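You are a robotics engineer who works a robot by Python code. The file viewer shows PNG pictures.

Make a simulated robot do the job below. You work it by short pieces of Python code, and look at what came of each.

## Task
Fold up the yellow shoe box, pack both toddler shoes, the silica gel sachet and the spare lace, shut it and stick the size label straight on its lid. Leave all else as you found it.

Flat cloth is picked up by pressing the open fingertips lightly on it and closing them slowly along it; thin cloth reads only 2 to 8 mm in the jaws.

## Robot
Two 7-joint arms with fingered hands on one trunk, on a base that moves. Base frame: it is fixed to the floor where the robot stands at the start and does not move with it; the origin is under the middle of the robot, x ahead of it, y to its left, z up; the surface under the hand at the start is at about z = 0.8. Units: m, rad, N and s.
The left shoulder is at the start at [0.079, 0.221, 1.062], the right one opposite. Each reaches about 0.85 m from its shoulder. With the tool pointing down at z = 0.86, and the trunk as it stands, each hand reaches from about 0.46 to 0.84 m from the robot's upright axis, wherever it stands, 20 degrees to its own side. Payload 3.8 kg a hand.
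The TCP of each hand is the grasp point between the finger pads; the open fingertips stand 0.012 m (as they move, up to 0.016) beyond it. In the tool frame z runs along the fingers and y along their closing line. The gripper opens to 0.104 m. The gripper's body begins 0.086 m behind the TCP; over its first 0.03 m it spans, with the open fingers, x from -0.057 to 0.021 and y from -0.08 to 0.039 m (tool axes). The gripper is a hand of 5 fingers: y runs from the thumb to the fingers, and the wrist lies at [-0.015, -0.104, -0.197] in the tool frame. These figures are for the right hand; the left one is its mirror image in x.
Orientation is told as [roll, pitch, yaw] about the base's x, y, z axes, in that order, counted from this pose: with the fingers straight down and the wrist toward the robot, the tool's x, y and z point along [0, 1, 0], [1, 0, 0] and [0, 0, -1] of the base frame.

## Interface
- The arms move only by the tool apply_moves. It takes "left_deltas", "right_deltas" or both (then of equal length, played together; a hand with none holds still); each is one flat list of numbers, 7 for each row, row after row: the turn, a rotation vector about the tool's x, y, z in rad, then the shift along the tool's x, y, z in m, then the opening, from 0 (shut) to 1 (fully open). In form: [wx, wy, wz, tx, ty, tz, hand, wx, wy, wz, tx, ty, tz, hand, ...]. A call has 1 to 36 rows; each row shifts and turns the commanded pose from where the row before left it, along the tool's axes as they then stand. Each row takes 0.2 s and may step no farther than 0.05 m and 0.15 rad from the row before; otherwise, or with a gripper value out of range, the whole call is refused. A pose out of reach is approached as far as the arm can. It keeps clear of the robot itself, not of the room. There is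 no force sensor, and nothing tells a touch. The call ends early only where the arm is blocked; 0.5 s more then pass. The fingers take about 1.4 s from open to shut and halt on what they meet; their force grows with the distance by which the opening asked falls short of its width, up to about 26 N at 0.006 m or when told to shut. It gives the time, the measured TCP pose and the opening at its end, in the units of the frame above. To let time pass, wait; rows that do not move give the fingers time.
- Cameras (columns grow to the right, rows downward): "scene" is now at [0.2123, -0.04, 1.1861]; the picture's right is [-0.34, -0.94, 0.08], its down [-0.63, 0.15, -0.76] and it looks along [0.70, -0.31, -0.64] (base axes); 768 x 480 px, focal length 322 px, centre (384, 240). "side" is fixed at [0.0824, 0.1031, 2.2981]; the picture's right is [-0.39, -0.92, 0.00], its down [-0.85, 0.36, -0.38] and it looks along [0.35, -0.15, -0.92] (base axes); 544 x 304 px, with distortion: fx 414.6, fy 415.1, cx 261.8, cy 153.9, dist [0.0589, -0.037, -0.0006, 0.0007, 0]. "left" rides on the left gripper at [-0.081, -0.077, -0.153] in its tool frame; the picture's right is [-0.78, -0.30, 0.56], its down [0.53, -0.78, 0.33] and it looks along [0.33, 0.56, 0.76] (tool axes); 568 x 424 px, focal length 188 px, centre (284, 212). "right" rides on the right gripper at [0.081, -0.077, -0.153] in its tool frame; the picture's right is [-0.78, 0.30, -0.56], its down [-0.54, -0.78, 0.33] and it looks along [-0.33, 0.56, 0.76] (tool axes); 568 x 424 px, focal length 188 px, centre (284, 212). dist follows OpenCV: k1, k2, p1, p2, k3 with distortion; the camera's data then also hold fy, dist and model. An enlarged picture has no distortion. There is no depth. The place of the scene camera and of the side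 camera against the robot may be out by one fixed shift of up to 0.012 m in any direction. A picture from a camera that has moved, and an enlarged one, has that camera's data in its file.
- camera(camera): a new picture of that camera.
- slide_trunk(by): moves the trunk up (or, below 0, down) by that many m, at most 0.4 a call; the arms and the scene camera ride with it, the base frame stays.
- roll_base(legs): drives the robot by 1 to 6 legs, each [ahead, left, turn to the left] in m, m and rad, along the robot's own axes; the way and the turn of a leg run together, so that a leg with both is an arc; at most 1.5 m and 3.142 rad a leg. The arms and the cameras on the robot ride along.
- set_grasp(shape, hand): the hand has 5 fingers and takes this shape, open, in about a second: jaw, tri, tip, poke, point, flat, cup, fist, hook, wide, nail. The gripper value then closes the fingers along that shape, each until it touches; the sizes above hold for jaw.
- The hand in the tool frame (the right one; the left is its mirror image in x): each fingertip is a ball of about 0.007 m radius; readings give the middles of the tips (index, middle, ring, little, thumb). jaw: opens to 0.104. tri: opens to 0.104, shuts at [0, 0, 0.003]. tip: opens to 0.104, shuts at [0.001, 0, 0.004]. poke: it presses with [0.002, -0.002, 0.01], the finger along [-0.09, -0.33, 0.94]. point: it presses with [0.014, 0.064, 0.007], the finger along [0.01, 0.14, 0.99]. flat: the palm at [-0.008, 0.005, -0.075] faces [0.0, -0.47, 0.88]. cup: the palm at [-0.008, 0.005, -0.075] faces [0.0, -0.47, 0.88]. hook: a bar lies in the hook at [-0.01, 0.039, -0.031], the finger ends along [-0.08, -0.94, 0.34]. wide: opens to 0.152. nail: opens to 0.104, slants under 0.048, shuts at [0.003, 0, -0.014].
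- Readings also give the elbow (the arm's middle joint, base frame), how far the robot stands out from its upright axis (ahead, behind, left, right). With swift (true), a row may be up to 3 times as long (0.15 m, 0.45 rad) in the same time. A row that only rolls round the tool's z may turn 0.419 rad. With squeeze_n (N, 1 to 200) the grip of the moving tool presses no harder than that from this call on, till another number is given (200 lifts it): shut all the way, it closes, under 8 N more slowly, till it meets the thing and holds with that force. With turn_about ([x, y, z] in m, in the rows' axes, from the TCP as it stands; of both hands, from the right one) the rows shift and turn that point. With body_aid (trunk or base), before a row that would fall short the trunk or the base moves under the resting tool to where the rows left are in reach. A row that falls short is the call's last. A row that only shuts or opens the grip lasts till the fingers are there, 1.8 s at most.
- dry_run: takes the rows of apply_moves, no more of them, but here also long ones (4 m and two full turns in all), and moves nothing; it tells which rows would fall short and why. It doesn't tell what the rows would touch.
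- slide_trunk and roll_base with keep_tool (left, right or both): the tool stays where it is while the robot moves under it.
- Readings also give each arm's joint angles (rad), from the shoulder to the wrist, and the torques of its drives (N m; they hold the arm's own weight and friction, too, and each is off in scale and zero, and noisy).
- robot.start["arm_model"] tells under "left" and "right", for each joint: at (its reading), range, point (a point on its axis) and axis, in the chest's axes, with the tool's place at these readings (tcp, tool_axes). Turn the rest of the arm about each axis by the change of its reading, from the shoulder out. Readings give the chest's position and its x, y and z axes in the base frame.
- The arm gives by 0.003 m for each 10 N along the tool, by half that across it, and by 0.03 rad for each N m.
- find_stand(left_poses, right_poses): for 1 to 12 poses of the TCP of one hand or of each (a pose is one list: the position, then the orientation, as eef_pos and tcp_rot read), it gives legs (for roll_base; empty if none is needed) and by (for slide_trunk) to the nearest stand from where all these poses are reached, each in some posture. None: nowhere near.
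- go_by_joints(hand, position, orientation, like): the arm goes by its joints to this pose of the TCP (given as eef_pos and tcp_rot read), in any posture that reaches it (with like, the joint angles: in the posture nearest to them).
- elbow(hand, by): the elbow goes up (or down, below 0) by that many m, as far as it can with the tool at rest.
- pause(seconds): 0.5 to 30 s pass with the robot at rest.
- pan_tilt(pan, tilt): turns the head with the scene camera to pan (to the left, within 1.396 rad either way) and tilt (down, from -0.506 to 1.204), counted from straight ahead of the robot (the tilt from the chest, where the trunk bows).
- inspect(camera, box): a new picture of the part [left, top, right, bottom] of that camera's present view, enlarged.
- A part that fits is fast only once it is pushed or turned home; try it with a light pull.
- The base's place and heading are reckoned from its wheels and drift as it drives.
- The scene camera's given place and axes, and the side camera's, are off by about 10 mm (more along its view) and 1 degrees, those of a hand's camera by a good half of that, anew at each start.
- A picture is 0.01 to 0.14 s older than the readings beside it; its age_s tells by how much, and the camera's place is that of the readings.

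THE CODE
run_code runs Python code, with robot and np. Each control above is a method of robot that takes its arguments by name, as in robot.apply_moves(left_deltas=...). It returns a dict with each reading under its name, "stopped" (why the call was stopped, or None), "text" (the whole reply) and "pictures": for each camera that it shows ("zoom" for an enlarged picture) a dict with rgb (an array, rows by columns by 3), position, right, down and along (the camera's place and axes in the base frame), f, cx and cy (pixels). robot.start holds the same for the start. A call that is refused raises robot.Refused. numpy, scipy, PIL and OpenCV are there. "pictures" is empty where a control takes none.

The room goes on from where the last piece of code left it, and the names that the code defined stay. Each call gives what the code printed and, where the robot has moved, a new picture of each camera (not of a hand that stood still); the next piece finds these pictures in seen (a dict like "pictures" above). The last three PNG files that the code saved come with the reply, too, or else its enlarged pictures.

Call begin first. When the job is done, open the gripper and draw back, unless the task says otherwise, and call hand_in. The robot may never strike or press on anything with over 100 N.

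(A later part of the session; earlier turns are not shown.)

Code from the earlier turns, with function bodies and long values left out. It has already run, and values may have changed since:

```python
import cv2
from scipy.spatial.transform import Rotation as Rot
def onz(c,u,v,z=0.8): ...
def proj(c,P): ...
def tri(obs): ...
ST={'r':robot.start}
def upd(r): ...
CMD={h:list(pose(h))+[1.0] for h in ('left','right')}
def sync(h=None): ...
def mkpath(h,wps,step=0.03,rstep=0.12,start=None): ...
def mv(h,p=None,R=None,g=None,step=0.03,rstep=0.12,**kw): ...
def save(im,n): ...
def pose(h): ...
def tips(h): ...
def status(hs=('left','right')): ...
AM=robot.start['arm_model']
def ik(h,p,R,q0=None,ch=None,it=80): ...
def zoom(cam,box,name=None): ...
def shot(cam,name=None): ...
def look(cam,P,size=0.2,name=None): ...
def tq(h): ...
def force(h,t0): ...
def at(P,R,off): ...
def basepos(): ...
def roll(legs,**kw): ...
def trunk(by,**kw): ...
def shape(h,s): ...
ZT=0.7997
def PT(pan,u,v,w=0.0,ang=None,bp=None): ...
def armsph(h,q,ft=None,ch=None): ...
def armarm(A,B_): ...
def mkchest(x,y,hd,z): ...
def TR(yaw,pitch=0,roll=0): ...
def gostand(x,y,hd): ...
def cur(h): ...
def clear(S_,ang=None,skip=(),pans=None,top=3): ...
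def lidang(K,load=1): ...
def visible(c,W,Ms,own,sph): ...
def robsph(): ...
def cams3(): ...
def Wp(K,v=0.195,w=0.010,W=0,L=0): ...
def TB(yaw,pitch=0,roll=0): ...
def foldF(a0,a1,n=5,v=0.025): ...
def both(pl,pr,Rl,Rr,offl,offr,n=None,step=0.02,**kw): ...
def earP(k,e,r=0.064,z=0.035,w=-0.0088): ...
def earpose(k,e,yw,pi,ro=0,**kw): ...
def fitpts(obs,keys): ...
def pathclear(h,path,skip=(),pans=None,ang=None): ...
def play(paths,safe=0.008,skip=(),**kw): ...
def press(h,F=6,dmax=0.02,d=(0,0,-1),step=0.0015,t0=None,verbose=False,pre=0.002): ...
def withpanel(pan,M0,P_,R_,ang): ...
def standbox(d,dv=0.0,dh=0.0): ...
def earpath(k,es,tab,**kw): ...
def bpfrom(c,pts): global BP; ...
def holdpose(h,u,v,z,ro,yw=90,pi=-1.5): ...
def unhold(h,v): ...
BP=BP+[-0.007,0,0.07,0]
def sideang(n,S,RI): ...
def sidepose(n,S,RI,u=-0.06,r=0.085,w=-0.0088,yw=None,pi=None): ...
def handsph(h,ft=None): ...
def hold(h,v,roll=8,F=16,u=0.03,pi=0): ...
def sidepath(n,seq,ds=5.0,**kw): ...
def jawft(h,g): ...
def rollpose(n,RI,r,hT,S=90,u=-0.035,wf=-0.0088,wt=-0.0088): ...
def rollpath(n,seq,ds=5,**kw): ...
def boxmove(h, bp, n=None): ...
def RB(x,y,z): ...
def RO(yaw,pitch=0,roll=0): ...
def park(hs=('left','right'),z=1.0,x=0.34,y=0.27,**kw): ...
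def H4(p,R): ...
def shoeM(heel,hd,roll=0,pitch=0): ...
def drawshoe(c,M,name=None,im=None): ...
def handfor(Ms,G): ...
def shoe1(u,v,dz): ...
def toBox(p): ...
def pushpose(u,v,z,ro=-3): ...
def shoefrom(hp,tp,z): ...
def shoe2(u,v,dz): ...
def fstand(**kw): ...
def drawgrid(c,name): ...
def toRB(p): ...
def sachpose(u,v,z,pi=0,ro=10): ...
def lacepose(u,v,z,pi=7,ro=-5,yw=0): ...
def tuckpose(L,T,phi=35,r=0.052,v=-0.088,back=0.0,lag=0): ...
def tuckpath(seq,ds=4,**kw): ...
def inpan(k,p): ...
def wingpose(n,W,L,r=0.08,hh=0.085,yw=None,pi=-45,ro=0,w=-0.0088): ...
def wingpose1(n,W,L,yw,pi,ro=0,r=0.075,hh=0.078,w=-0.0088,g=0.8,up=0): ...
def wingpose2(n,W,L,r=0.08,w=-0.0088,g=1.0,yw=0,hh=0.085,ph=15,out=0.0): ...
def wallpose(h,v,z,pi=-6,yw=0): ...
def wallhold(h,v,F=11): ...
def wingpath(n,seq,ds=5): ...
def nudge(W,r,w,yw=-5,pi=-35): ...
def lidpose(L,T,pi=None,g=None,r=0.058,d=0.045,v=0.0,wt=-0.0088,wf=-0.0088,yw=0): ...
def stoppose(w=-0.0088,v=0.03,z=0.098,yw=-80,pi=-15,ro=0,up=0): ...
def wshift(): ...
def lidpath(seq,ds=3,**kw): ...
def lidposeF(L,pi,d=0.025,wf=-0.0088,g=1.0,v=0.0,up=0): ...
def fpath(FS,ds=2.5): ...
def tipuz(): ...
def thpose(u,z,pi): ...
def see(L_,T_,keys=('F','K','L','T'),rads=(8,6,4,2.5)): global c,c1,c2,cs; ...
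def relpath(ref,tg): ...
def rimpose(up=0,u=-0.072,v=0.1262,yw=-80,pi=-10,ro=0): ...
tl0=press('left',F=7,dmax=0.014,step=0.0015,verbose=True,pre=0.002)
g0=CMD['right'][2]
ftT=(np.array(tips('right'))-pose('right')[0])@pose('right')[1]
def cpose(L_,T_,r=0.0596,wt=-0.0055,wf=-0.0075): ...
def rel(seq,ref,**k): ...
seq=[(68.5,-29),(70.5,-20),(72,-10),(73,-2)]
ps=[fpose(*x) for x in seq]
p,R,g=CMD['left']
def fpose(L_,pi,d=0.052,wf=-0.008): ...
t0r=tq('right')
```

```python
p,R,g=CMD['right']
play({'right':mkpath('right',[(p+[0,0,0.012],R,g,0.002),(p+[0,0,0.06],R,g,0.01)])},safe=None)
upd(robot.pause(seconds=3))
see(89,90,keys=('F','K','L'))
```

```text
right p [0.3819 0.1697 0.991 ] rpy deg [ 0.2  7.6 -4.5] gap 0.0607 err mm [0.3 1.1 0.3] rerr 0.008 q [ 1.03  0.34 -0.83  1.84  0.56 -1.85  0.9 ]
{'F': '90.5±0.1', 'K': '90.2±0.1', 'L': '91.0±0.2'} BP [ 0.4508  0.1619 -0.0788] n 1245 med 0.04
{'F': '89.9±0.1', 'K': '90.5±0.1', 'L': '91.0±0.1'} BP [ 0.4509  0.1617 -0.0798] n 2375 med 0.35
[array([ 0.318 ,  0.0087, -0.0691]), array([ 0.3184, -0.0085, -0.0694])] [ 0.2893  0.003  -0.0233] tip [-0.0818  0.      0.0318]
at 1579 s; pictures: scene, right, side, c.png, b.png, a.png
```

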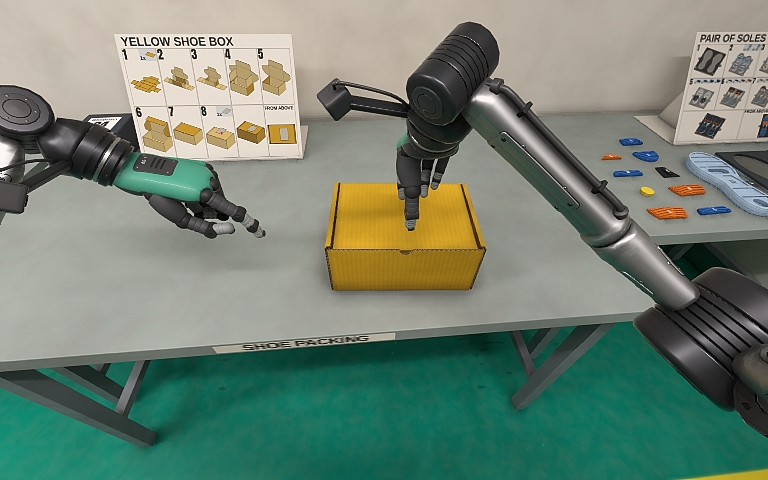

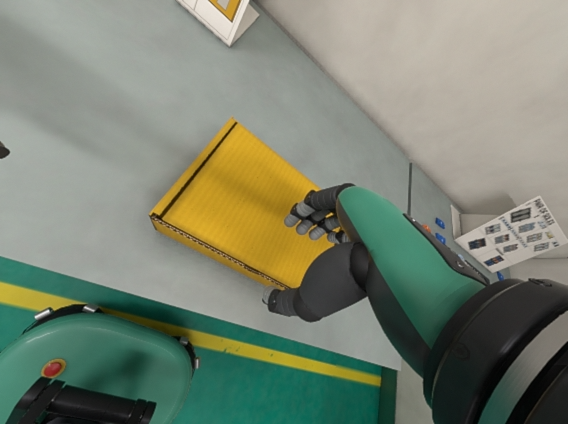

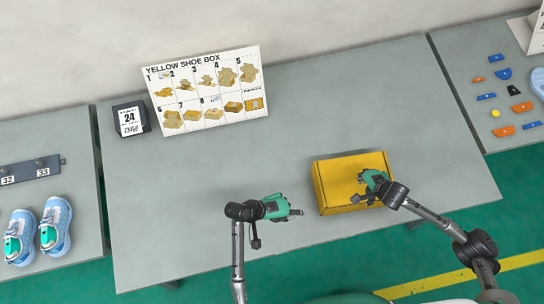

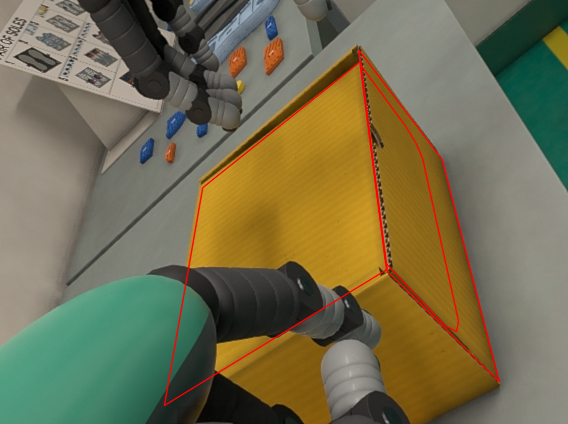

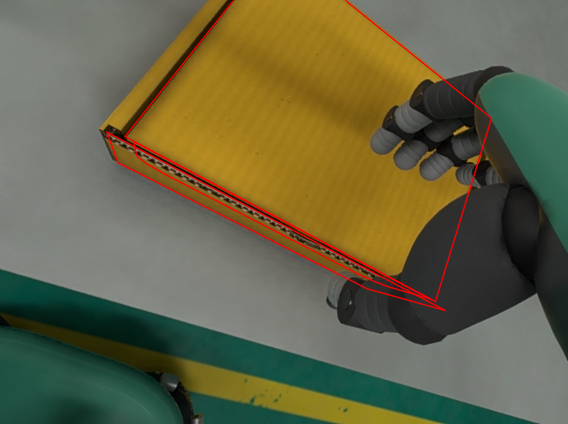

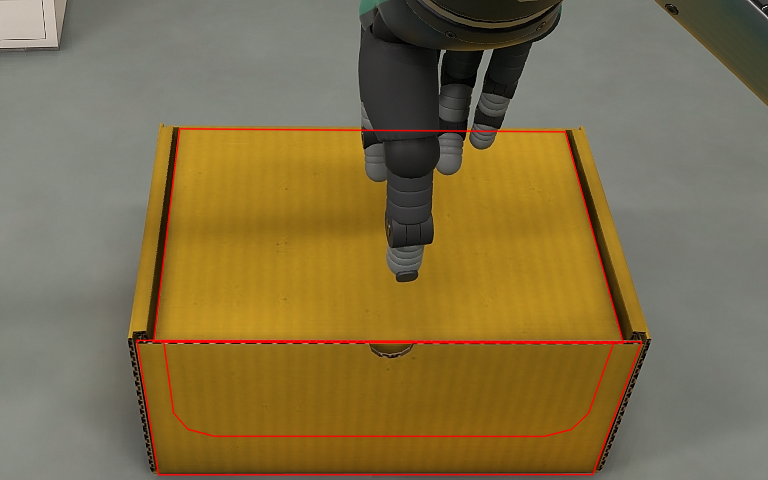

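```python
p,R,g=CMD['right']
mv('right',p+[-0.02,-0.10,0.05],TB(15,-5),g)
upd(robot.pan_tilt(pan=0.5,tilt=0.45))
c=shot('scene'); save(c['rgb'],'a.png')
cl=look('scene',[0.87,0.92,0.88],0.3,'b.png'); cs_=look('scene',[0.85,0.52,0.87],0.36,'c.png')
```

```text
right p [0.3636 0.067  1.0402] rpy deg [-0.1 -5.4 10.4] gap 0.0607 err mm [ 2.  -1.6 -0.5] rerr 0.008 q [ 0.86  0.73 -0.54  2.17  0.77 -1.6   0.58]
at 1582 s; pictures: scene, right, side, a.png, b.png, c.png
```

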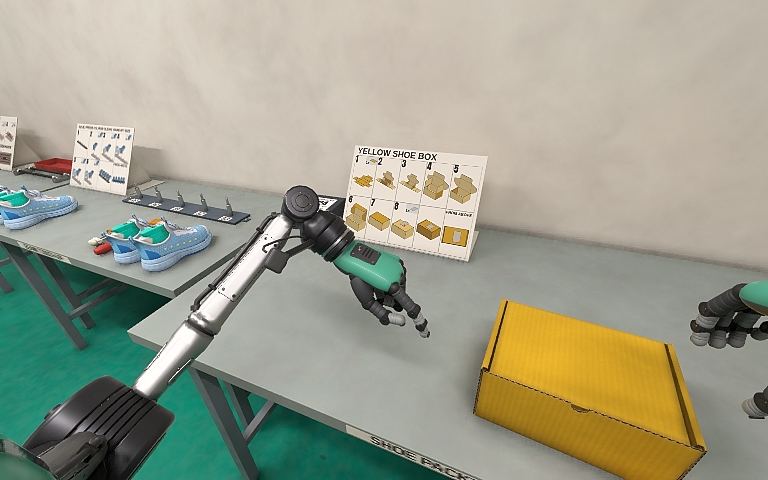

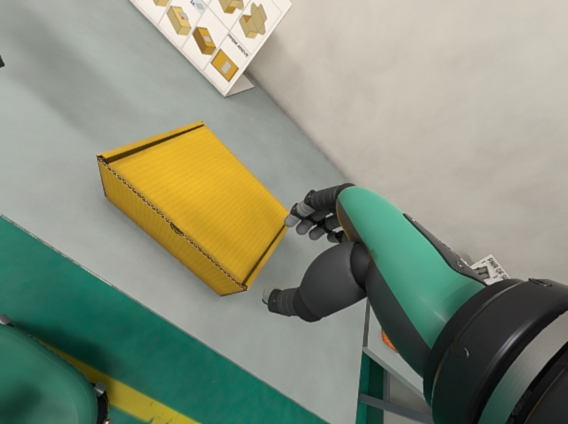

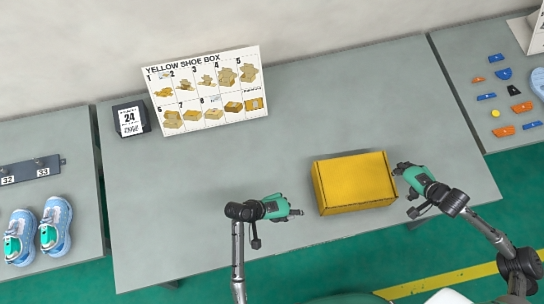

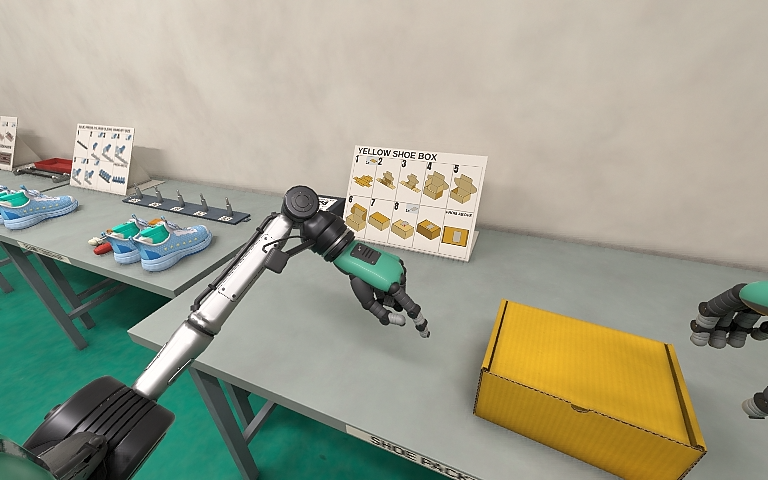

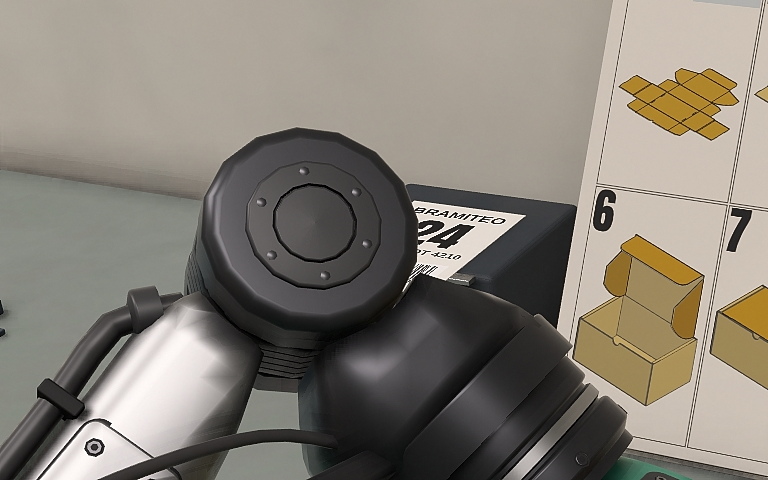

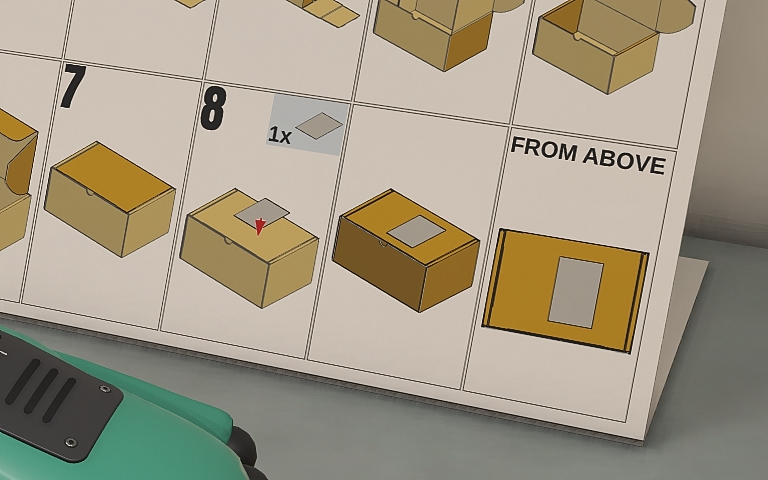

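```python
z=zoom('scene',[396,196,524,276],'a.png')
print(z['rgb'].shape)
im=z['rgb']; 
crop=cv2.resize(im[130:350,240:480],None,fx=4,fy=4,interpolation=cv2.INTER_CUBIC); save(crop,'b.png')
```

```text
(480, 768, 3)
at 1582 s; pictures: a.png, b.png
```

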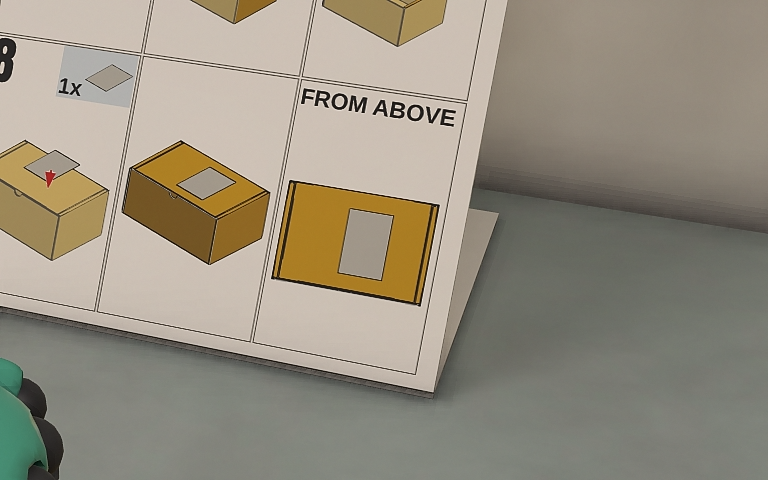

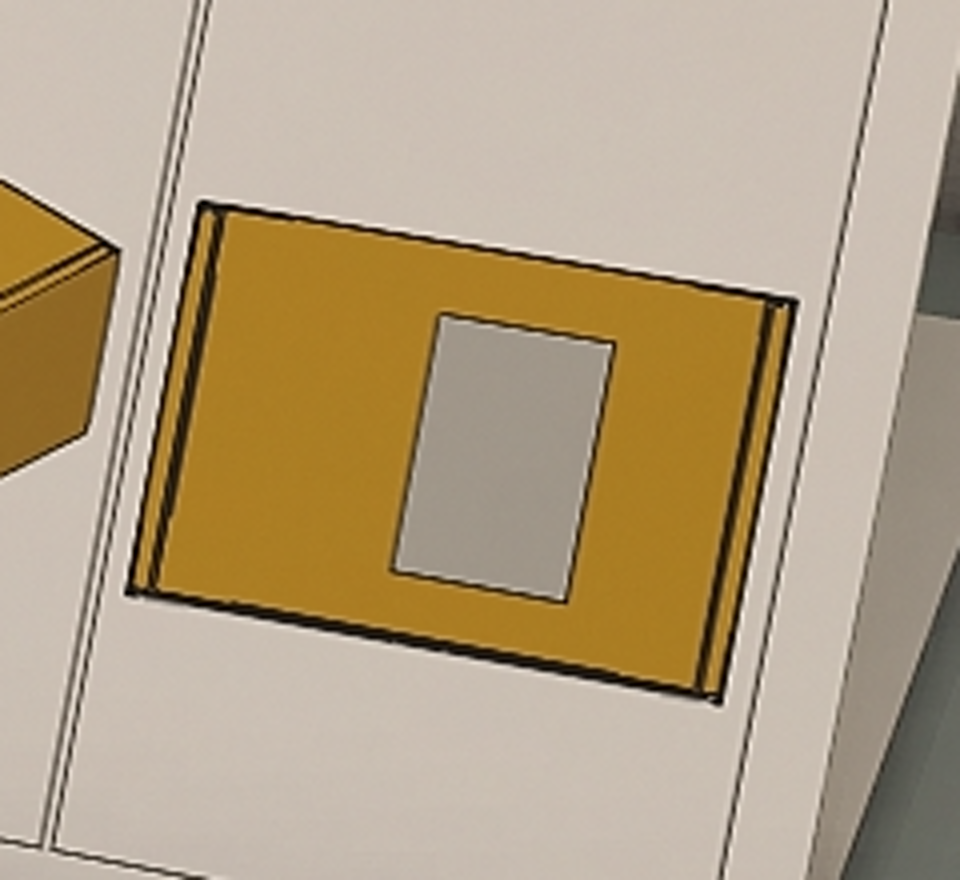

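```python
src=np.float32([[200,202],[797,301],[720,703],[128,594]]); dst=np.float32([[0.088,0.129],[0.088,-0.129],[-0.088,-0.129],[-0.088,0.129]])
Hm=cv2.getPerspectiveTransform(src,dst)
lab=cv2.perspectiveTransform(np.float32([[[440,314],[616,343],[567,603],[392,571]]]),Hm)[0]; print(lab,lab.mean(0))
cs_=look('side',[0.87,0.92,0.88],0.3,'a.png')
```

```text
[[ 0.057   0.0179]
 [ 0.0573 -0.0579]
 [-0.0573 -0.058 ]
 [-0.0571  0.0179]] [-0.   -0.02]
at 1582 s; pictures: a.png
```

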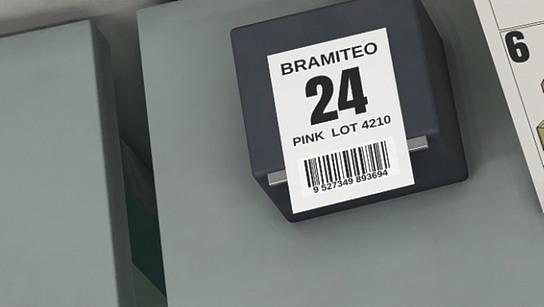

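```python
p,R,g=CMD['left']
mv('left',p+[-0.02,0.03,0.06],R,g)
for h in ('left','right'): print(h, ST['r'][h+'_elbow'] if h+'_elbow' in ST['r'] else [k for k in ST['r'] if 'elbow' in k])
print([ (np.round(s[0],3),s[2]) for s in cur('right') if s[2] in('elbow','w6')],[ (np.round(s[0],3),s[2]) for s in cur('left') if s[2] in('elbow','w6')])
BP_old=BP.copy(); base_old=basepos()
gostand(-0.08,0.70,0)
upd(robot.pan_tilt(pan=0.2,tilt=0.45))
c=shot('scene'); save(c['rgb'],'a.png')
cA=look('scene',[0.87,0.92,0.88],0.3,'b.png')
```

```text
left p [0.3592 0.4775 1.016 ] rpy deg [  0.2  -9.9 -85.9] gap 0.0959 err mm [ 1.9 -0.   1.6] rerr 0.005 q [ 0.58  0.79 -0.01  1.75  1.66 -1.76 -0.92]
left [0.1193, 0.2053, 1.0246]
right [-0.0395, -0.6164, 1.0425]
[(array([ 0.059, -0.171,  1.043]), 'elbow'), (array([0.245, 0.029, 1.226]), 'w6')] [(array([0.082, 0.664, 1.022]), 'elbow'), (array([0.361, 0.614, 1.191]), 'w6')]
base [-0.0769  0.6943 -0.0069] None
at 1588 s; pictures: scene, right, left, side, a.png, b.png
```

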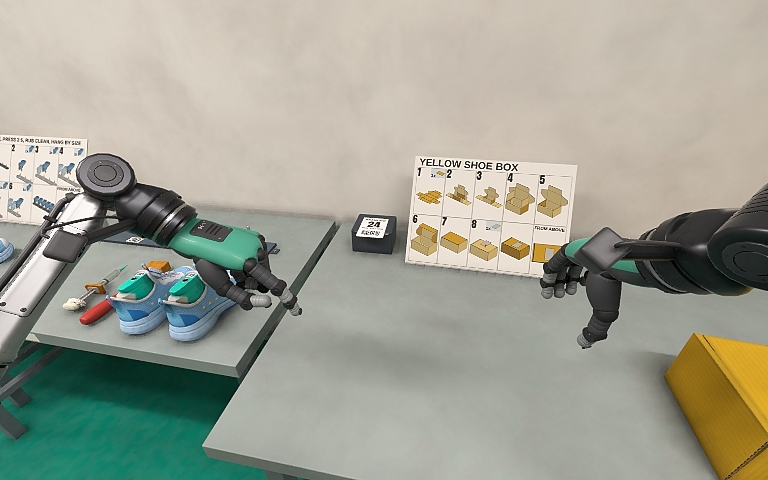

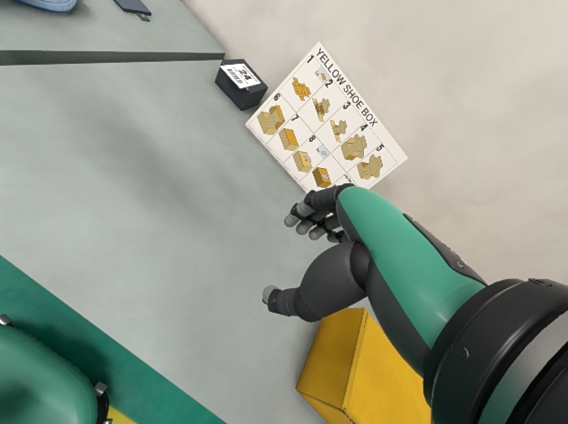

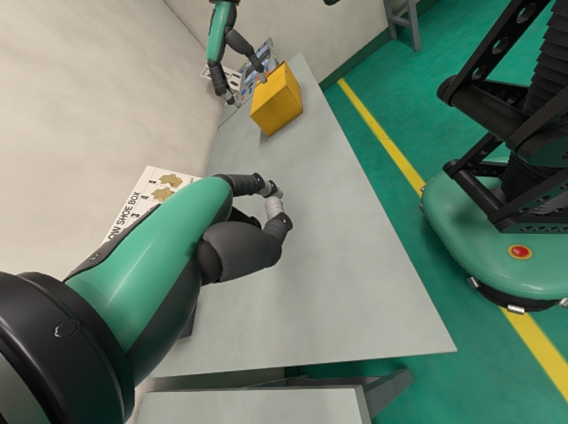

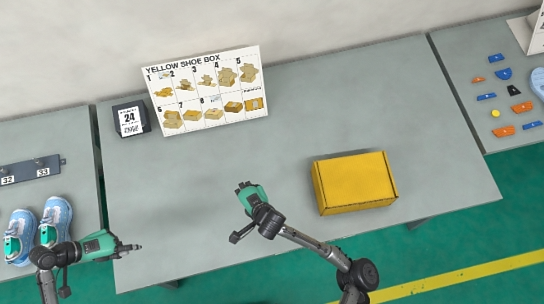

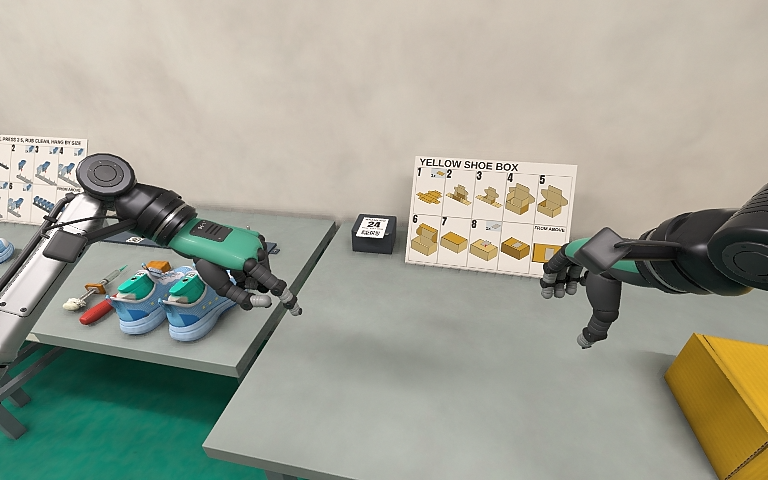

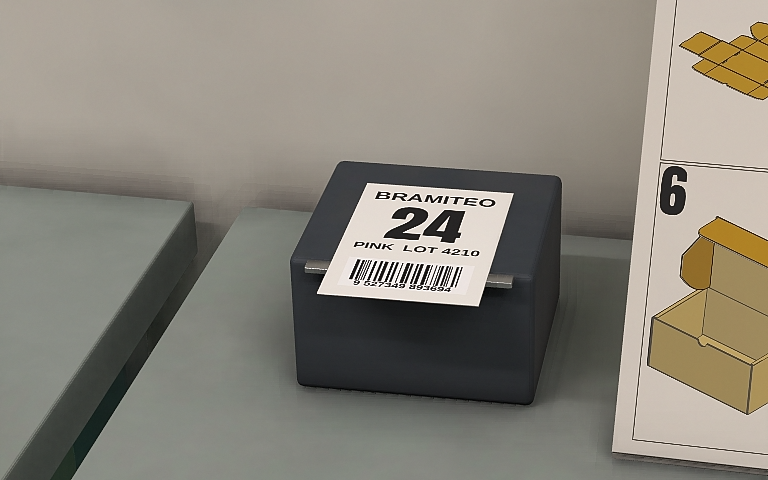

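```python
cB=look('right',[0.87,0.92,0.88],0.3,'a.png'); cC=look('side',[0.87,0.92,0.88],0.2,'b.png')
print(cA['position'],cB['position'])
```

```text
[0.0783 0.7224 1.3267] [0.3101 0.6103 1.1854]
at 1588 s; pictures: a.png, b.png
```

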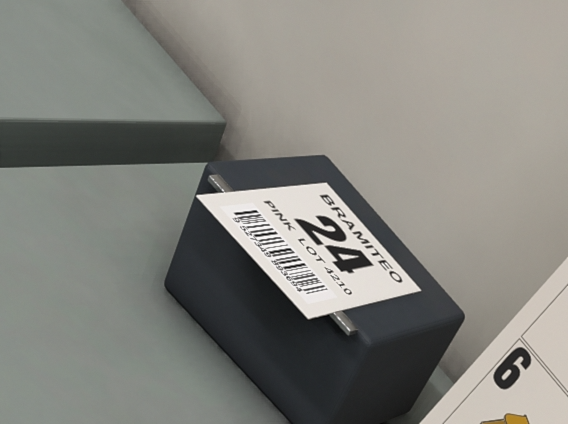

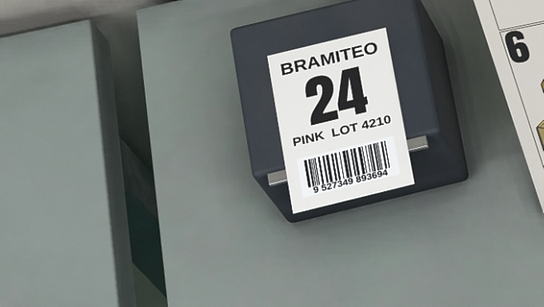

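```python
obs={'FL':[(317,293.5),(196,195.5),(292,212)],'FR':[(479,306),(307,319),(415,184)],'BR':[(516,193),(421,290),(385,27)],'BL':[(367,183),(327,182),(267,55)],'barL':[(305,271),(209,179),(269,183)],'barR':[(512,286),(350,334),(428,147)]}
LP={}
for k,(a,b,c_) in obs.items():
    p,e=tri([(cA,*a),(cB,*b)]); p3,e3=tri([(cA,*a),(cC,*c_)]); LP[k]=p; print(k,np.round(p,4),np.round(e,4),'| side',np.round(p3,4),np.round(e3,4))
print(np.linalg.norm(LP['FL']-LP['FR']),np.linalg.norm(LP['FL']-LP['BL']))
print(onz(cA,298,386,ZT),onz(cA,532,405,ZT),onz(cB,165,287,ZT),'sheet',onz(cA,613,456,ZT),'table corner',onz(cA,243,208,ZT))
```

```text
FL [0.8288 0.9428 0.8735] [0.0002 0.0002] | side [0.831  0.9285 0.8724] [0.0145 0.0145]
FR [0.8301 0.8663 0.8739] [0.0006 0.0006] | side [0.8342 0.8522 0.8711] [0.0148 0.0148]
BR [0.9419 0.8684 0.8757] [0.0003 0.0003] | side [0.9516 0.8559 0.8698] [0.0141 0.0141]
BL [0.9456 0.9472 0.8728] [0.0002 0.0002] | side [0.9469 0.9323 0.8714] [0.0149 0.0149]
barL [0.8544 0.9557 0.8701] [0.0001 0.0001] | side [0.8562 0.9412 0.8691] [0.0146 0.0146]
barR [0.8576 0.8557 0.8704] [0.0002 0.0002] | side [0.86   0.8413 0.8681] [0.0147 0.0147]
0.07652161873973948 0.11688657543842355
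[0.8605 0.9645 0.7997] [0.865  0.8465 0.7997] [0.8612 0.9627 0.7997] sheet [0.8289 0.8016 0.7997] table corner [1.0401 1.0471 0.7997]
at 1588 s; pictures: none, as the robot has not moved
```

```python
print(np.round(AM['right']['range'],2))
LF=(LP['FL']+LP['FR'])/2; lyaw=np.degrees(np.arctan2(*( (LP['BL']+LP['BR'])/2-LF)[[1,0]])); print(LF,lyaw)
for h in ('right','left'):
  for (bx,by,hd,cz) in ([(0.03,0.9,0,1.19),(0.03,1.05,0,1.19),(0.03,0.9,10,1.15),(0.03,1.0,0,1.13)] if h=='right' else [(0.03,0.7,0,1.19),(0.03,0.8,0,1.19),(0.03,0.75,-10,1.15),(0.03,0.8,0,1.13)]):
    ch=mkchest(bx,by,hd,cz)
    for th_ in (55,62,68):
        R=TR(lyaw,-th_); p=LF+[0.012,0,0]
        q=np.array([0.7,0.6,-1.2,1.8,-0.6,-1.3,1.3]) if h=='right' else np.array([0.7,0.6,-1.2,1.8,-0.6,-1.3,1.3])
        q,e=ik(h,p,R,q,ch); S_=armsph(h,q,jawft(h,0.2),ch)
        lo={}
        for s in S_: lo[s[2]]=min(lo.get(s[2],9),s[0][2]-s[1]-ZT)
        print(h,(bx,by,hd,cz),th_,'e%.0f'%(e*1000),np.round(q,2),sorted([(int(v*1000),k) for k,v in lo.items()])[:4])
```

```text
[[-1.15  2.97]
 [-0.4   2.57]
 [-2.57  2.57]
 [ 0.03  2.51]
 [-2.86  2.86]
 [-2.01  2.01]
 [-3.    3.  ]]
[0.8295 0.9046 0.8737] 1.6091352146720896
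right (0.03, 0.9, 0, 1.19) 55 e45 [ 1.22 -0.27 -1.04  0.06 -1.61 -0.57  2.53] [(78, 'w6'), (79, 'th'), (80, 'th0'), (92, 'w7')]
right (0.03, 0.9, 0, 1.19) 62 e54 [ 1.19 -0.27 -1.23  0.06 -1.56 -0.7   2.65] [(62, 'w6'), (76, 'w7'), (76, 'wrist'), (77, 'fore')]
right (0.03, 0.9, 0, 1.19) 68 e64 [ 1.17 -0.26 -1.33  0.06 -1.55 -0.81  2.71] [(48, 'w6'), (62, 'w7'), (62, 'wrist'), (63, 'fore')]
right (0.03, 1.05, 0, 1.19) 55 e0 [ 1.14  0.09 -1.22  0.35 -1.52 -0.5   2.67] [(47, 'th'), (50, 'th0'), (51, 'w6'), (65, 'w7')]
right (0.03, 1.05, 0, 1.19) 62 e15 [ 1.12  0.08 -1.26  0.32 -1.63 -0.65  2.8 ] [(35, 'w6'), (49, 'w7'), (49, 'wrist'), (50, 'fore')]
right (0.03, 1.05, 0, 1.19) 68 e30 [ 1.09  0.12 -1.25  0.4  -1.66 -0.75  2.79] [(26, 'w6'), (40, 'w7'), (40, 'wrist'), (41, 'fore')]
right (0.03, 0.9, 10, 1.15) 55 e0 [ 1.08  0.24 -1.07  0.88 -0.95 -0.72  1.89] [(47, 'th'), (50, 'th0'), (51, 'w6'), (65, 'w7')]
right (0.03, 0.9, 10, 1.15) 62 e0 [ 1.08  0.2  -1.13  0.77 -1.18 -0.78  2.14] [(24, 'w6'), (38, 'w7'), (38, 'wrist'), (39, 'fore')]
right (0.03, 0.9, 10, 1.15) 68 e0 [ 1.1   0.13 -1.19  0.61 -1.34 -0.86  2.35] [(1, 'w6'), (15, 'w7'), (15, 'wrist'), (16, 'fore')]
right (0.03, 1.0, 0, 1.13) 55 e0 [ 1.11  0.24 -1.03  0.9  -0.98 -0.54  1.89] [(47, 'th'), (50, 'th0'), (51, 'w6'), (65, 'w7')]
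right (0.03, 1.0, 0, 1.13) 62 e0 [ 1.11  0.21 -1.1   0.81 -1.28 -0.62  2.2 ] [(24, 'w6'), (38, 'w7'), (38, 'wrist'), (39, 'fore')]
right (0.03, 1.0, 0, 1.13) 68 e0 [ 1.14  0.16 -1.18  0.68 -1.45 -0.73  2.44] [(1, 'w6'), (15, 'w7'), (15, 'wrist'), (16, 'fore')]
left (0.03, 0.7, 0, 1.19) 55 e0 [ 1.11  0.21 -1.16  0.45 -1.51 -0.49  2.63] [(47, 'th'), (50, 'th0'), (51, 'w6'), (65, 'w7')]
left (0.03, 0.7, 0, 1.19) 62 e6 [ 1.13  0.11 -1.29  0.24 -1.65 -0.65  2.9 ] [(29, 'w6'), (43, 'w7'), (43, 'wrist'), (44, 'fore')]
left (0.03, 0.7, 0, 1.19) 68 e37 [ 1.1   0.18 -1.26  0.36 -1.67 -0.77  2.82] [(23, 'w6'), (37, 'w7'), (37, 'wrist'), (38, 'fore')]
left (0.03, 0.8, 0, 1.19) 55 e4 [ 1.17 -0.08 -1.27  0.19 -1.38 -0.56  2.59] [(48, 'th'), (52, 'th0'), (53, 'w6'), (67, 'w7')]
left (0.03, 0.8, 0, 1.19) 62 e24 [ 1.17 -0.13 -1.22  0.06 -1.64 -0.69  2.79] [(41, 'w6'), (55, 'w7'), (55, 'wrist'), (56, 'fore')]
left (0.03, 0.8, 0, 1.19) 68 e37 [ 1.15 -0.13 -1.3   0.06 -1.63 -0.81  2.84] [(29, 'w6'), (43, 'w7'), (43, 'wrist'), (44, 'fore')]
left (0.03, 0.75, -10, 1.15) 55 e0 [ 0.95  0.59 -0.97  1.13 -0.92 -0.63  1.93] [(47, 'th'), (50, 'th0'), (51, 'w6'), (65, 'w7')]
left (0.03, 0.75, -10, 1.15) 62 e0 [ 0.94  0.56 -1.01  1.05 -1.18 -0.7   2.18] [(24, 'w6'), (38, 'w7'), (38, 'wrist'), (39, 'fore')]
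left (0.03, 0.75, -10, 1.15) 68 e0 [ 0.96  0.52 -1.07  0.95 -1.36 -0.8   2.37] [(0, 'w6'), (14, 'w7'), (15, 'fore'), (15, 'wrist')]
left (0.03, 0.8, 0, 1.13) 55 e0 [ 1.11  0.23 -1.05  0.91 -0.95 -0.6   1.86] [(47, 'th'), (50, 'th0'), (51, 'w6'), (65, 'w7')]
left (0.03, 0.8, 0, 1.13) 62 e0 [ 1.11  0.2  -1.1   0.82 -1.22 -0.67  2.15] [(24, 'w6'), (38, 'w7'), (38, 'wrist'), (39, 'fore')]
left (0.03, 0.8, 0, 1.13) 68 e0 [ 1.13  0.16 -1.17  0.68 -1.4  -0.76  2.38] [(0, 'w6'), (14, 'w7'), (15, 'fore'), (15, 'wrist')]
at 1588 s; pictures: none, as the robot has not moved
```

```python
shape('left','tri'); print(np.round(ST['r']['left_fingertips'],4))
sync('left')
wps=[(np.array([0.43,0.92,1.04]),TR(-45,-25),0.6),(np.array([0.55,0.91,1.04]),TR(0,-45),0.3),(np.array([0.62,0.905,1.0]),TR(lyaw,-62),0.3)]
path=mkpath('left',wps,step=0.03)
q=np.array(ST['r']['left_joint angles'])
for i,(p,R,g) in enumerate(path):
    q,e=ik('left',p,R,q)
    if i%3==0 or i==len(path)-1: print(i,round(e,4),np.round(q,2),clear(armsph('left',q),top=1),armarm(armsph('left',q),cur('right')))
play({'left':path})
upd(robot.pause(seconds=0.5)); print(np.round(ST['r']['left_fingertips'],4))
```

```text
[[-0.0084  0.0562  0.0035]
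 [ 0.0099  0.0589  0.0048]
 [ 0.0253 -0.0073 -0.0568]
 [ 0.0366 -0.0088 -0.0622]
 [ 0.0003 -0.06    0.001 ]]
0 0.0 [ 0.54  0.78  0.03  1.79  1.63 -1.68 -0.85] [('th/table', 196)] ('f0/cam', 306)
3 0.0 [ 0.42  0.72  0.11  1.93  1.48 -1.43 -0.62] [('th/table', 200)] ('f0/f0', 298)
6 0.0 [ 0.34  0.65  0.12  2.06  1.2  -1.2  -0.36] [('th/table', 202)] ('cam/cam', 290)
9 0.0 [ 0.32  0.52  0.04  2.1   0.76 -1.01 -0.12] [('th/table', 195)] ('cam/cam', 246)
12 0.0 [ 0.34  0.28 -0.04  2.05  0.21 -0.89  0.11] [('th/table', 189)] ('cam/cam', 201)
15 0.0001 [ 0.36  0.08 -0.05  1.77 -0.13 -0.41  0.21] [('fore/table', 142)] ('cam/f0', 216)
16 0.0001 [ 0.39  0.01 -0.01  1.61 -0.21 -0.18  0.21] [('fore/table', 114)] ('cam/f0', 213)
left p [0.6182 0.9045 1.0022] rpy deg [ -0.1 -62.2   1.6] gap 0.0293 err mm [-1.8 -0.5  2.2] rerr 0.004 q [ 0.39  0.08 -0.07  1.62 -0.46 -0.21  0.53]
[[-0.0092  0.0233  0.0044]
 [ 0.0095  0.0228  0.0046]
 [ 0.0248 -0.0067 -0.055 ]
 [ 0.0357 -0.0086 -0.0618]
 [ 0.0002 -0.0236  0.003 ]]
at 1594 s; pictures: scene, left, side
```

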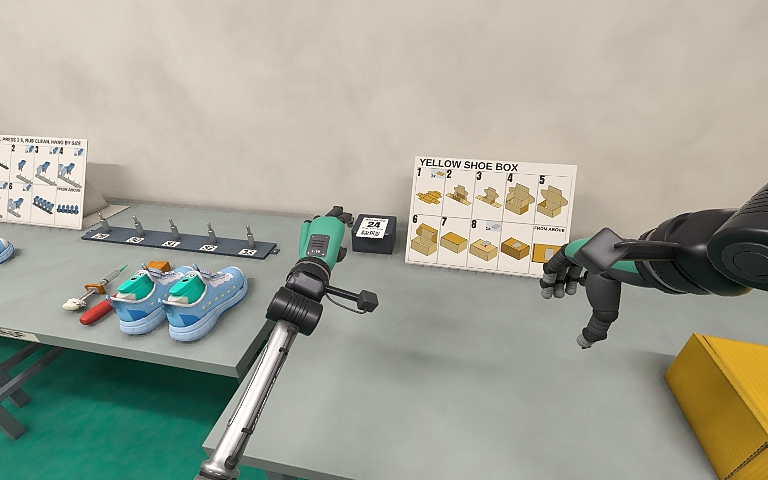

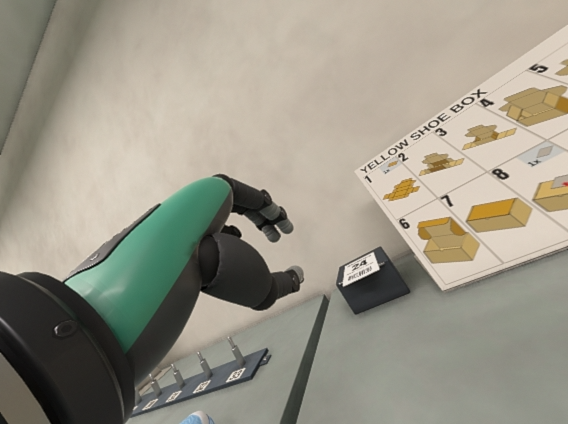

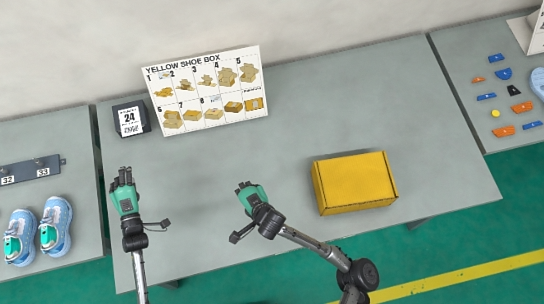

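```python
def lows(h,S_=None):
    lo={}
    for s in (S_ or cur(h)):
        if s[0][0]>0.27-s[1]: lo[s[2]]=min(lo.get(s[2],9),s[0][2]-s[1]-ZT)
    return sorted([(int(v*1000),k) for k,v in lo.items()])[:4]
def elb(h): return np.round([s[0] for s in cur(h) if s[2]=='elbow'][0],3)
print(elb('left'),lows('left'))
r=upd(robot.elbow(hand='left',by=0.12)); print(r['stopped'],r['text'][:300]); status(['left']); print(elb('left'),lows('left'))
```

```text
[0.077 0.936 0.921] [(115, 'fore'), (152, 'w6'), (166, 'w7'), (166, 'wrist')]
None time: 1596.4
left_eef_pos: [0.6867, 0.3524, 1.0014]
left_tcp_rot: [-0.002, -1.087, -0.133]
left_finger_gap: 0.0293
left_shape: tri
left_fingertips: [[-0.0092, 0.0233, 0.0044], [0.0095, 0.0228, 0.0046], [0.0248, -0.0067, -0.055], [0.0357, -0.0086, -0.0618], [0.0002, -0.0236, 0.003]]
left_joint angles
left p [0.6199 0.9048 1.0014] rpy deg [ -0.1 -62.3   1.8] gap 0.0293 err mm [-0.1 -0.2  1.4] rerr 0.005 q [ 0.87  0.79 -1.06  1.61 -0.85 -0.78  1.86]
[0.131 1.105 1.043] [(151, 'w6'), (165, 'w7'), (166, 'fore'), (166, 'wrist')]
at 1596 s; pictures: scene, side
```

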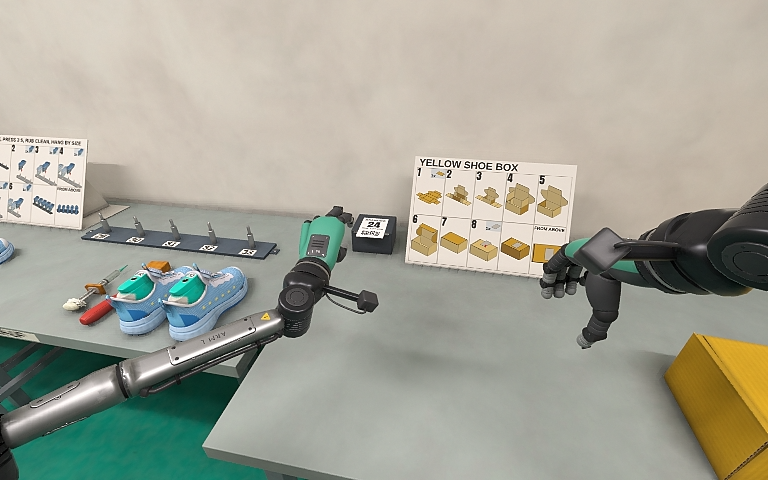

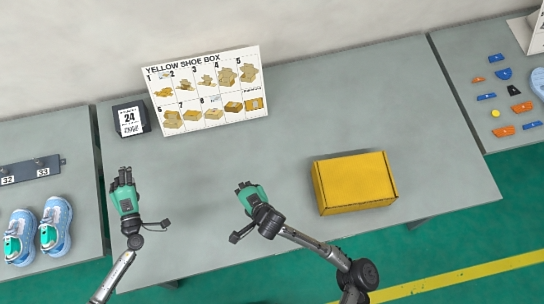

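```python
b=basepos(); d=Rot.from_euler('z',-b[2]).as_matrix()@[0.01-b[0],0.745-b[1],0]
mv('left',[0.67,0.905,1.0],None,None) if False else None
pl=[x.copy() if hasattr(x,'copy') else x for x in CMD['left']]
play({'left':mkpath('left',[(np.array([0.70,0.905,1.0]),pl[1],0.3)])})
roll([[float(d[0]),float(d[1]),0.0],[0.0,0.0,float(np.radians(-10)-b[2])]],keep_tool='left')
trunk(-0.035,keep_tool='both')
status(); print(elb('left'),lows('left'),elb('right'),lows('right'))
upd(robot.pan_tilt(pan=0.3,tilt=0.45))
```

```text
left p [0.7002 0.9065 1.0002] rpy deg [  0.  -62.1   1.6] gap 0.0293 err mm [0.2 1.5 0.2] rerr 0.002 q [ 1.    0.56 -1.03  1.19 -0.98 -0.58  1.97]
base [ 0.0106  0.7433 -0.1759] None
chest [0.0199 0.7418 1.1594] None {}
left p [0.7001 0.9072 1.0001] rpy deg [ -0.3 -62.1   1.7] gap 0.0293 err mm [0. 0. 0.] rerr 0.0 q [ 0.81  1.   -0.96  1.9  -0.69 -0.98  1.73]
right p [0.4734 0.522  1.0401] rpy deg [ 0.1 -5.4  5.8] gap 0.0607 err mm [0. 0. 0.] rerr 0.0 q [ 0.97  0.7  -0.51  2.18  0.83 -1.7   0.6 ]
[0.259 1.161 1.027] [(150, 'w6'), (151, 'elbow'), (164, 'w7'), (165, 'fore')] [0.177 0.309 1.019] [(224, 'th'), (232, 'f0'), (232, 'f1'), (235, 'f2')]
at 1604 s; pictures: scene, right, left, side
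```

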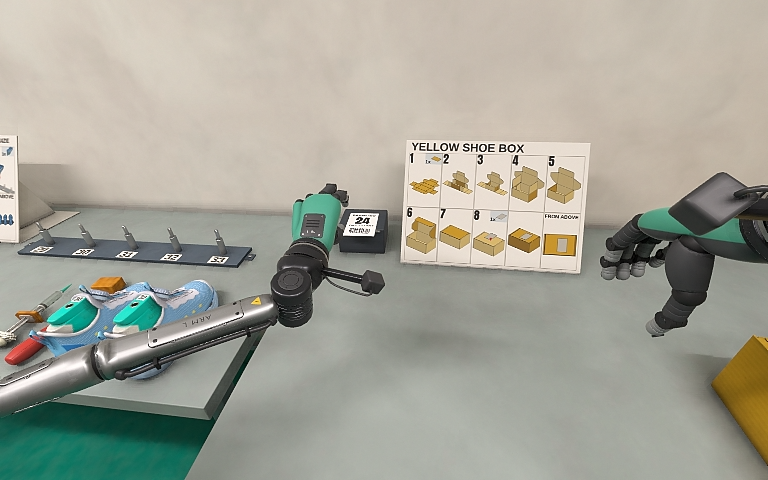

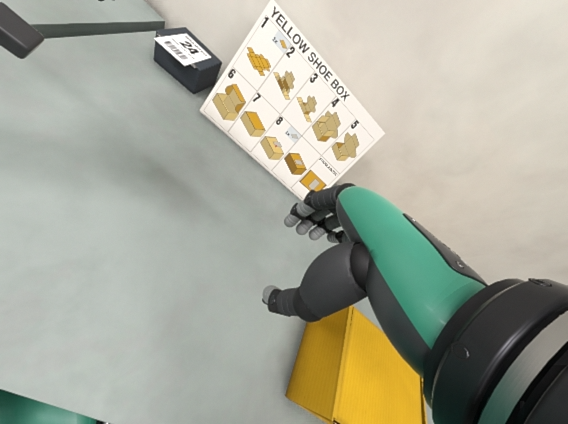

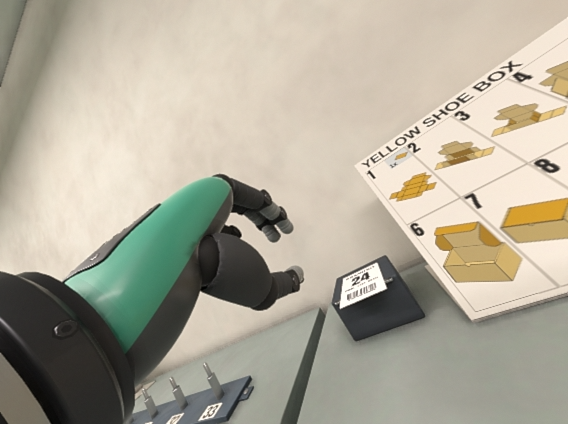

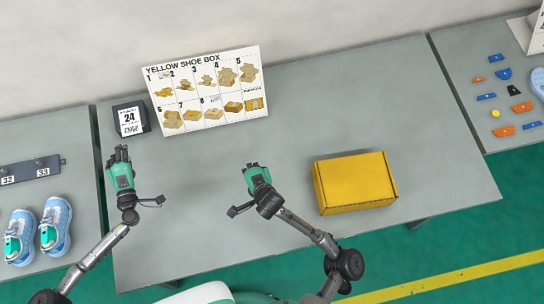

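```python
LC=LF+[0.03,0,0]
c_1=look('left',LC,0.2,'a.png'); c_s=look('scene',LC,0.25); c_r=look('right',LC,0.25)
Rg=TR(lyaw,-62)
path=mkpath('left',[(np.array([0.76,0.903,0.93]),Rg,0.3),(np.array([0.785,0.903,0.895]),Rg,0.3,0.015)],step=0.025)
play({'left':path}); upd(robot.pause(seconds=0.5))
print(elb('left'),lows('left'))
c_2=look('left',LC,0.2,'b.png'); c_r=look('right',LC,0.25,'c.png')
```

```text
left p [0.7841 0.902  0.8946] rpy deg [ -0.3 -62.1   1.7] gap 0.0293 err mm [-0.9 -1.  -0.4] rerr 0.005 q [ 0.87  0.68 -1.03  1.28 -1.05 -0.78  2.07]
[0.297 1.086 0.984] [(46, 'w6'), (60, 'w7'), (60, 'wrist'), (61, 'fore')]
at 1607 s; pictures: scene, left, side, a.png, b.png, c.png
```

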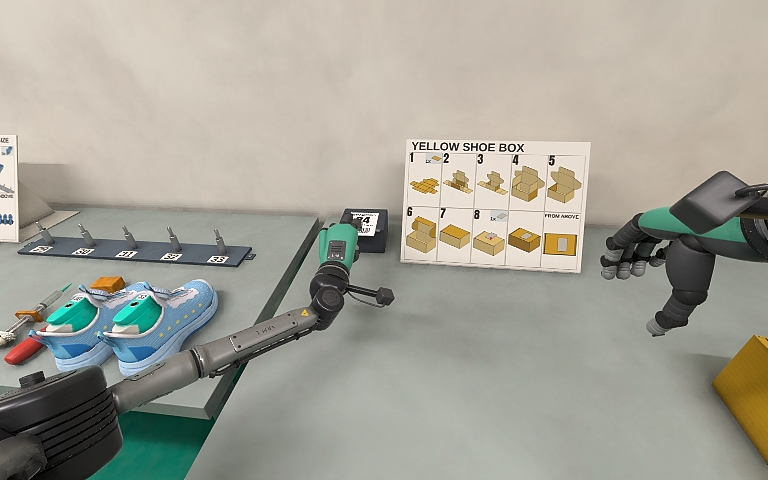

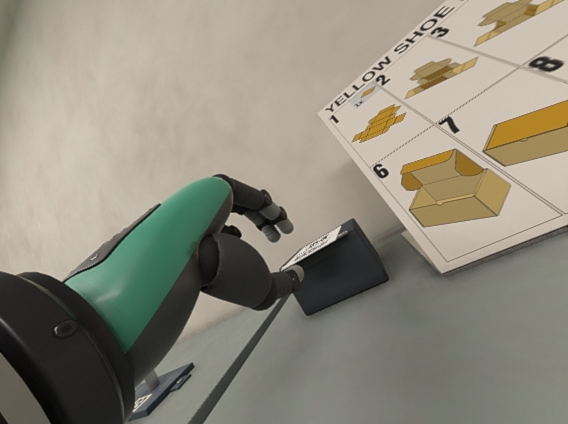

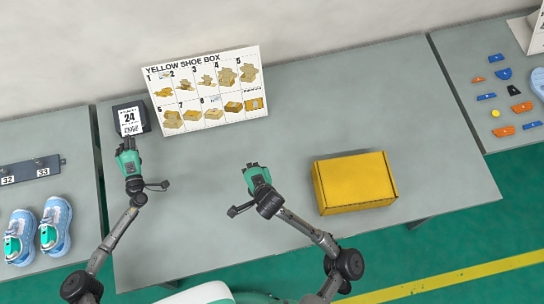

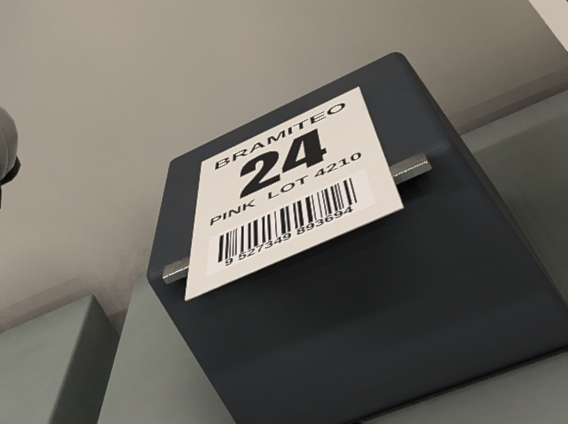

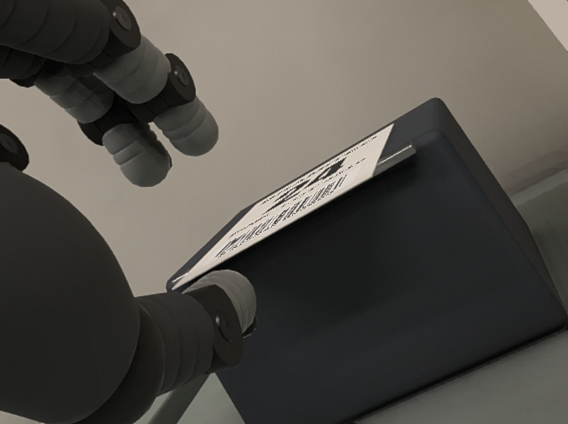

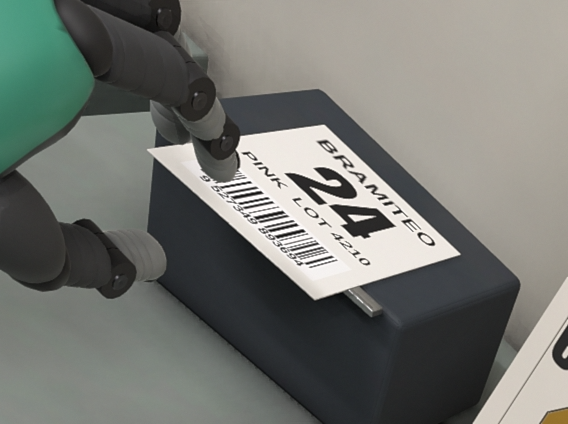

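```python
obs={'FL':[(185,299.5),(172.5,291),(147,150)],'FR':[(403.5,208),(372.5,176),(315,299)],'BR':[(359,86),(394,123),(461,254)],'BL':[(202,161),(252,208),(326,125)],'barR':[(431,166),(415,152),(372,316)]}
for k,(a,b,c_) in obs.items():
    p,e=tri([(c_1,*a),(c_2,*b)]); p3,e3=tri([(c_1,*a),(c_2,*b),(c_r,*c_)]); LP[k]=p3; print(k,np.round(p,4),np.round(e,4),'| 3',np.round(p3,4),np.round(e3,4))
print(np.linalg.norm(LP['FL']-LP['FR']),np.linalg.norm(LP['FR']-LP['BR']),np.linalg.norm(LP['FL']-LP['BL']))
LF=(LP['FL']+LP['FR'])/2; d=(LP['BL']+LP['BR'])/2-LF; print(LF,np.degrees(np.arctan2(d[1],d[0])),np.degrees(np.arctan2(*(LP['FR']-LP['FL'])[[0,1]]*[1,-1])))
print('tips',np.round(tips('left'),4)[[0,1,4]]); print(proj(c_2,np.array(tips('left'))[[0,1,4]]),proj(c_r,np.array(tips('left'))[[0,1,4]]))
```

```text
FL [0.8285 0.9414 0.8741] [0. 0.] | 3 [0.824  0.9396 0.8752] [0.0009 0.001  0.0011]
FR [0.8291 0.8647 0.8746] [0.0004 0.0004] | 3 [0.8256 0.8643 0.8756] [0.0006 0.0008 0.0005]
BR [0.9434 0.868  0.8751] [0.0001 0.0001] | 3 [0.9382 0.8675 0.8761] [0.0007 0.0006 0.0004]
BL [0.9387 0.9445 0.8754] [0.0014 0.0014] | 3 [0.9378 0.944  0.8754] [0.0014 0.0015 0.0004]
barR [0.8556 0.854  0.8713] [0.0001 0.0001] | 3 [0.8506 0.8536 0.8725] [0.0009 0.0006 0.0005]
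0.07539624394845636 0.11265645755744973 0.113897065368583
[0.8248 0.9019 0.8754] 1.9293827945243007 1.260490853365434
tips [[0.7989 0.8936 0.9131]
 [0.7984 0.9123 0.9125]
 [0.7755 0.9023 0.8722]]
[[189.3255 132.2413]
 [138.9848 167.7273]
 [216.1763 311.0725]] [[220.8264 154.3325]
 [174.0965 113.4794]
 [141.8269 250.4566]]
at 1607 s; pictures: none, as the robot has not moved
```

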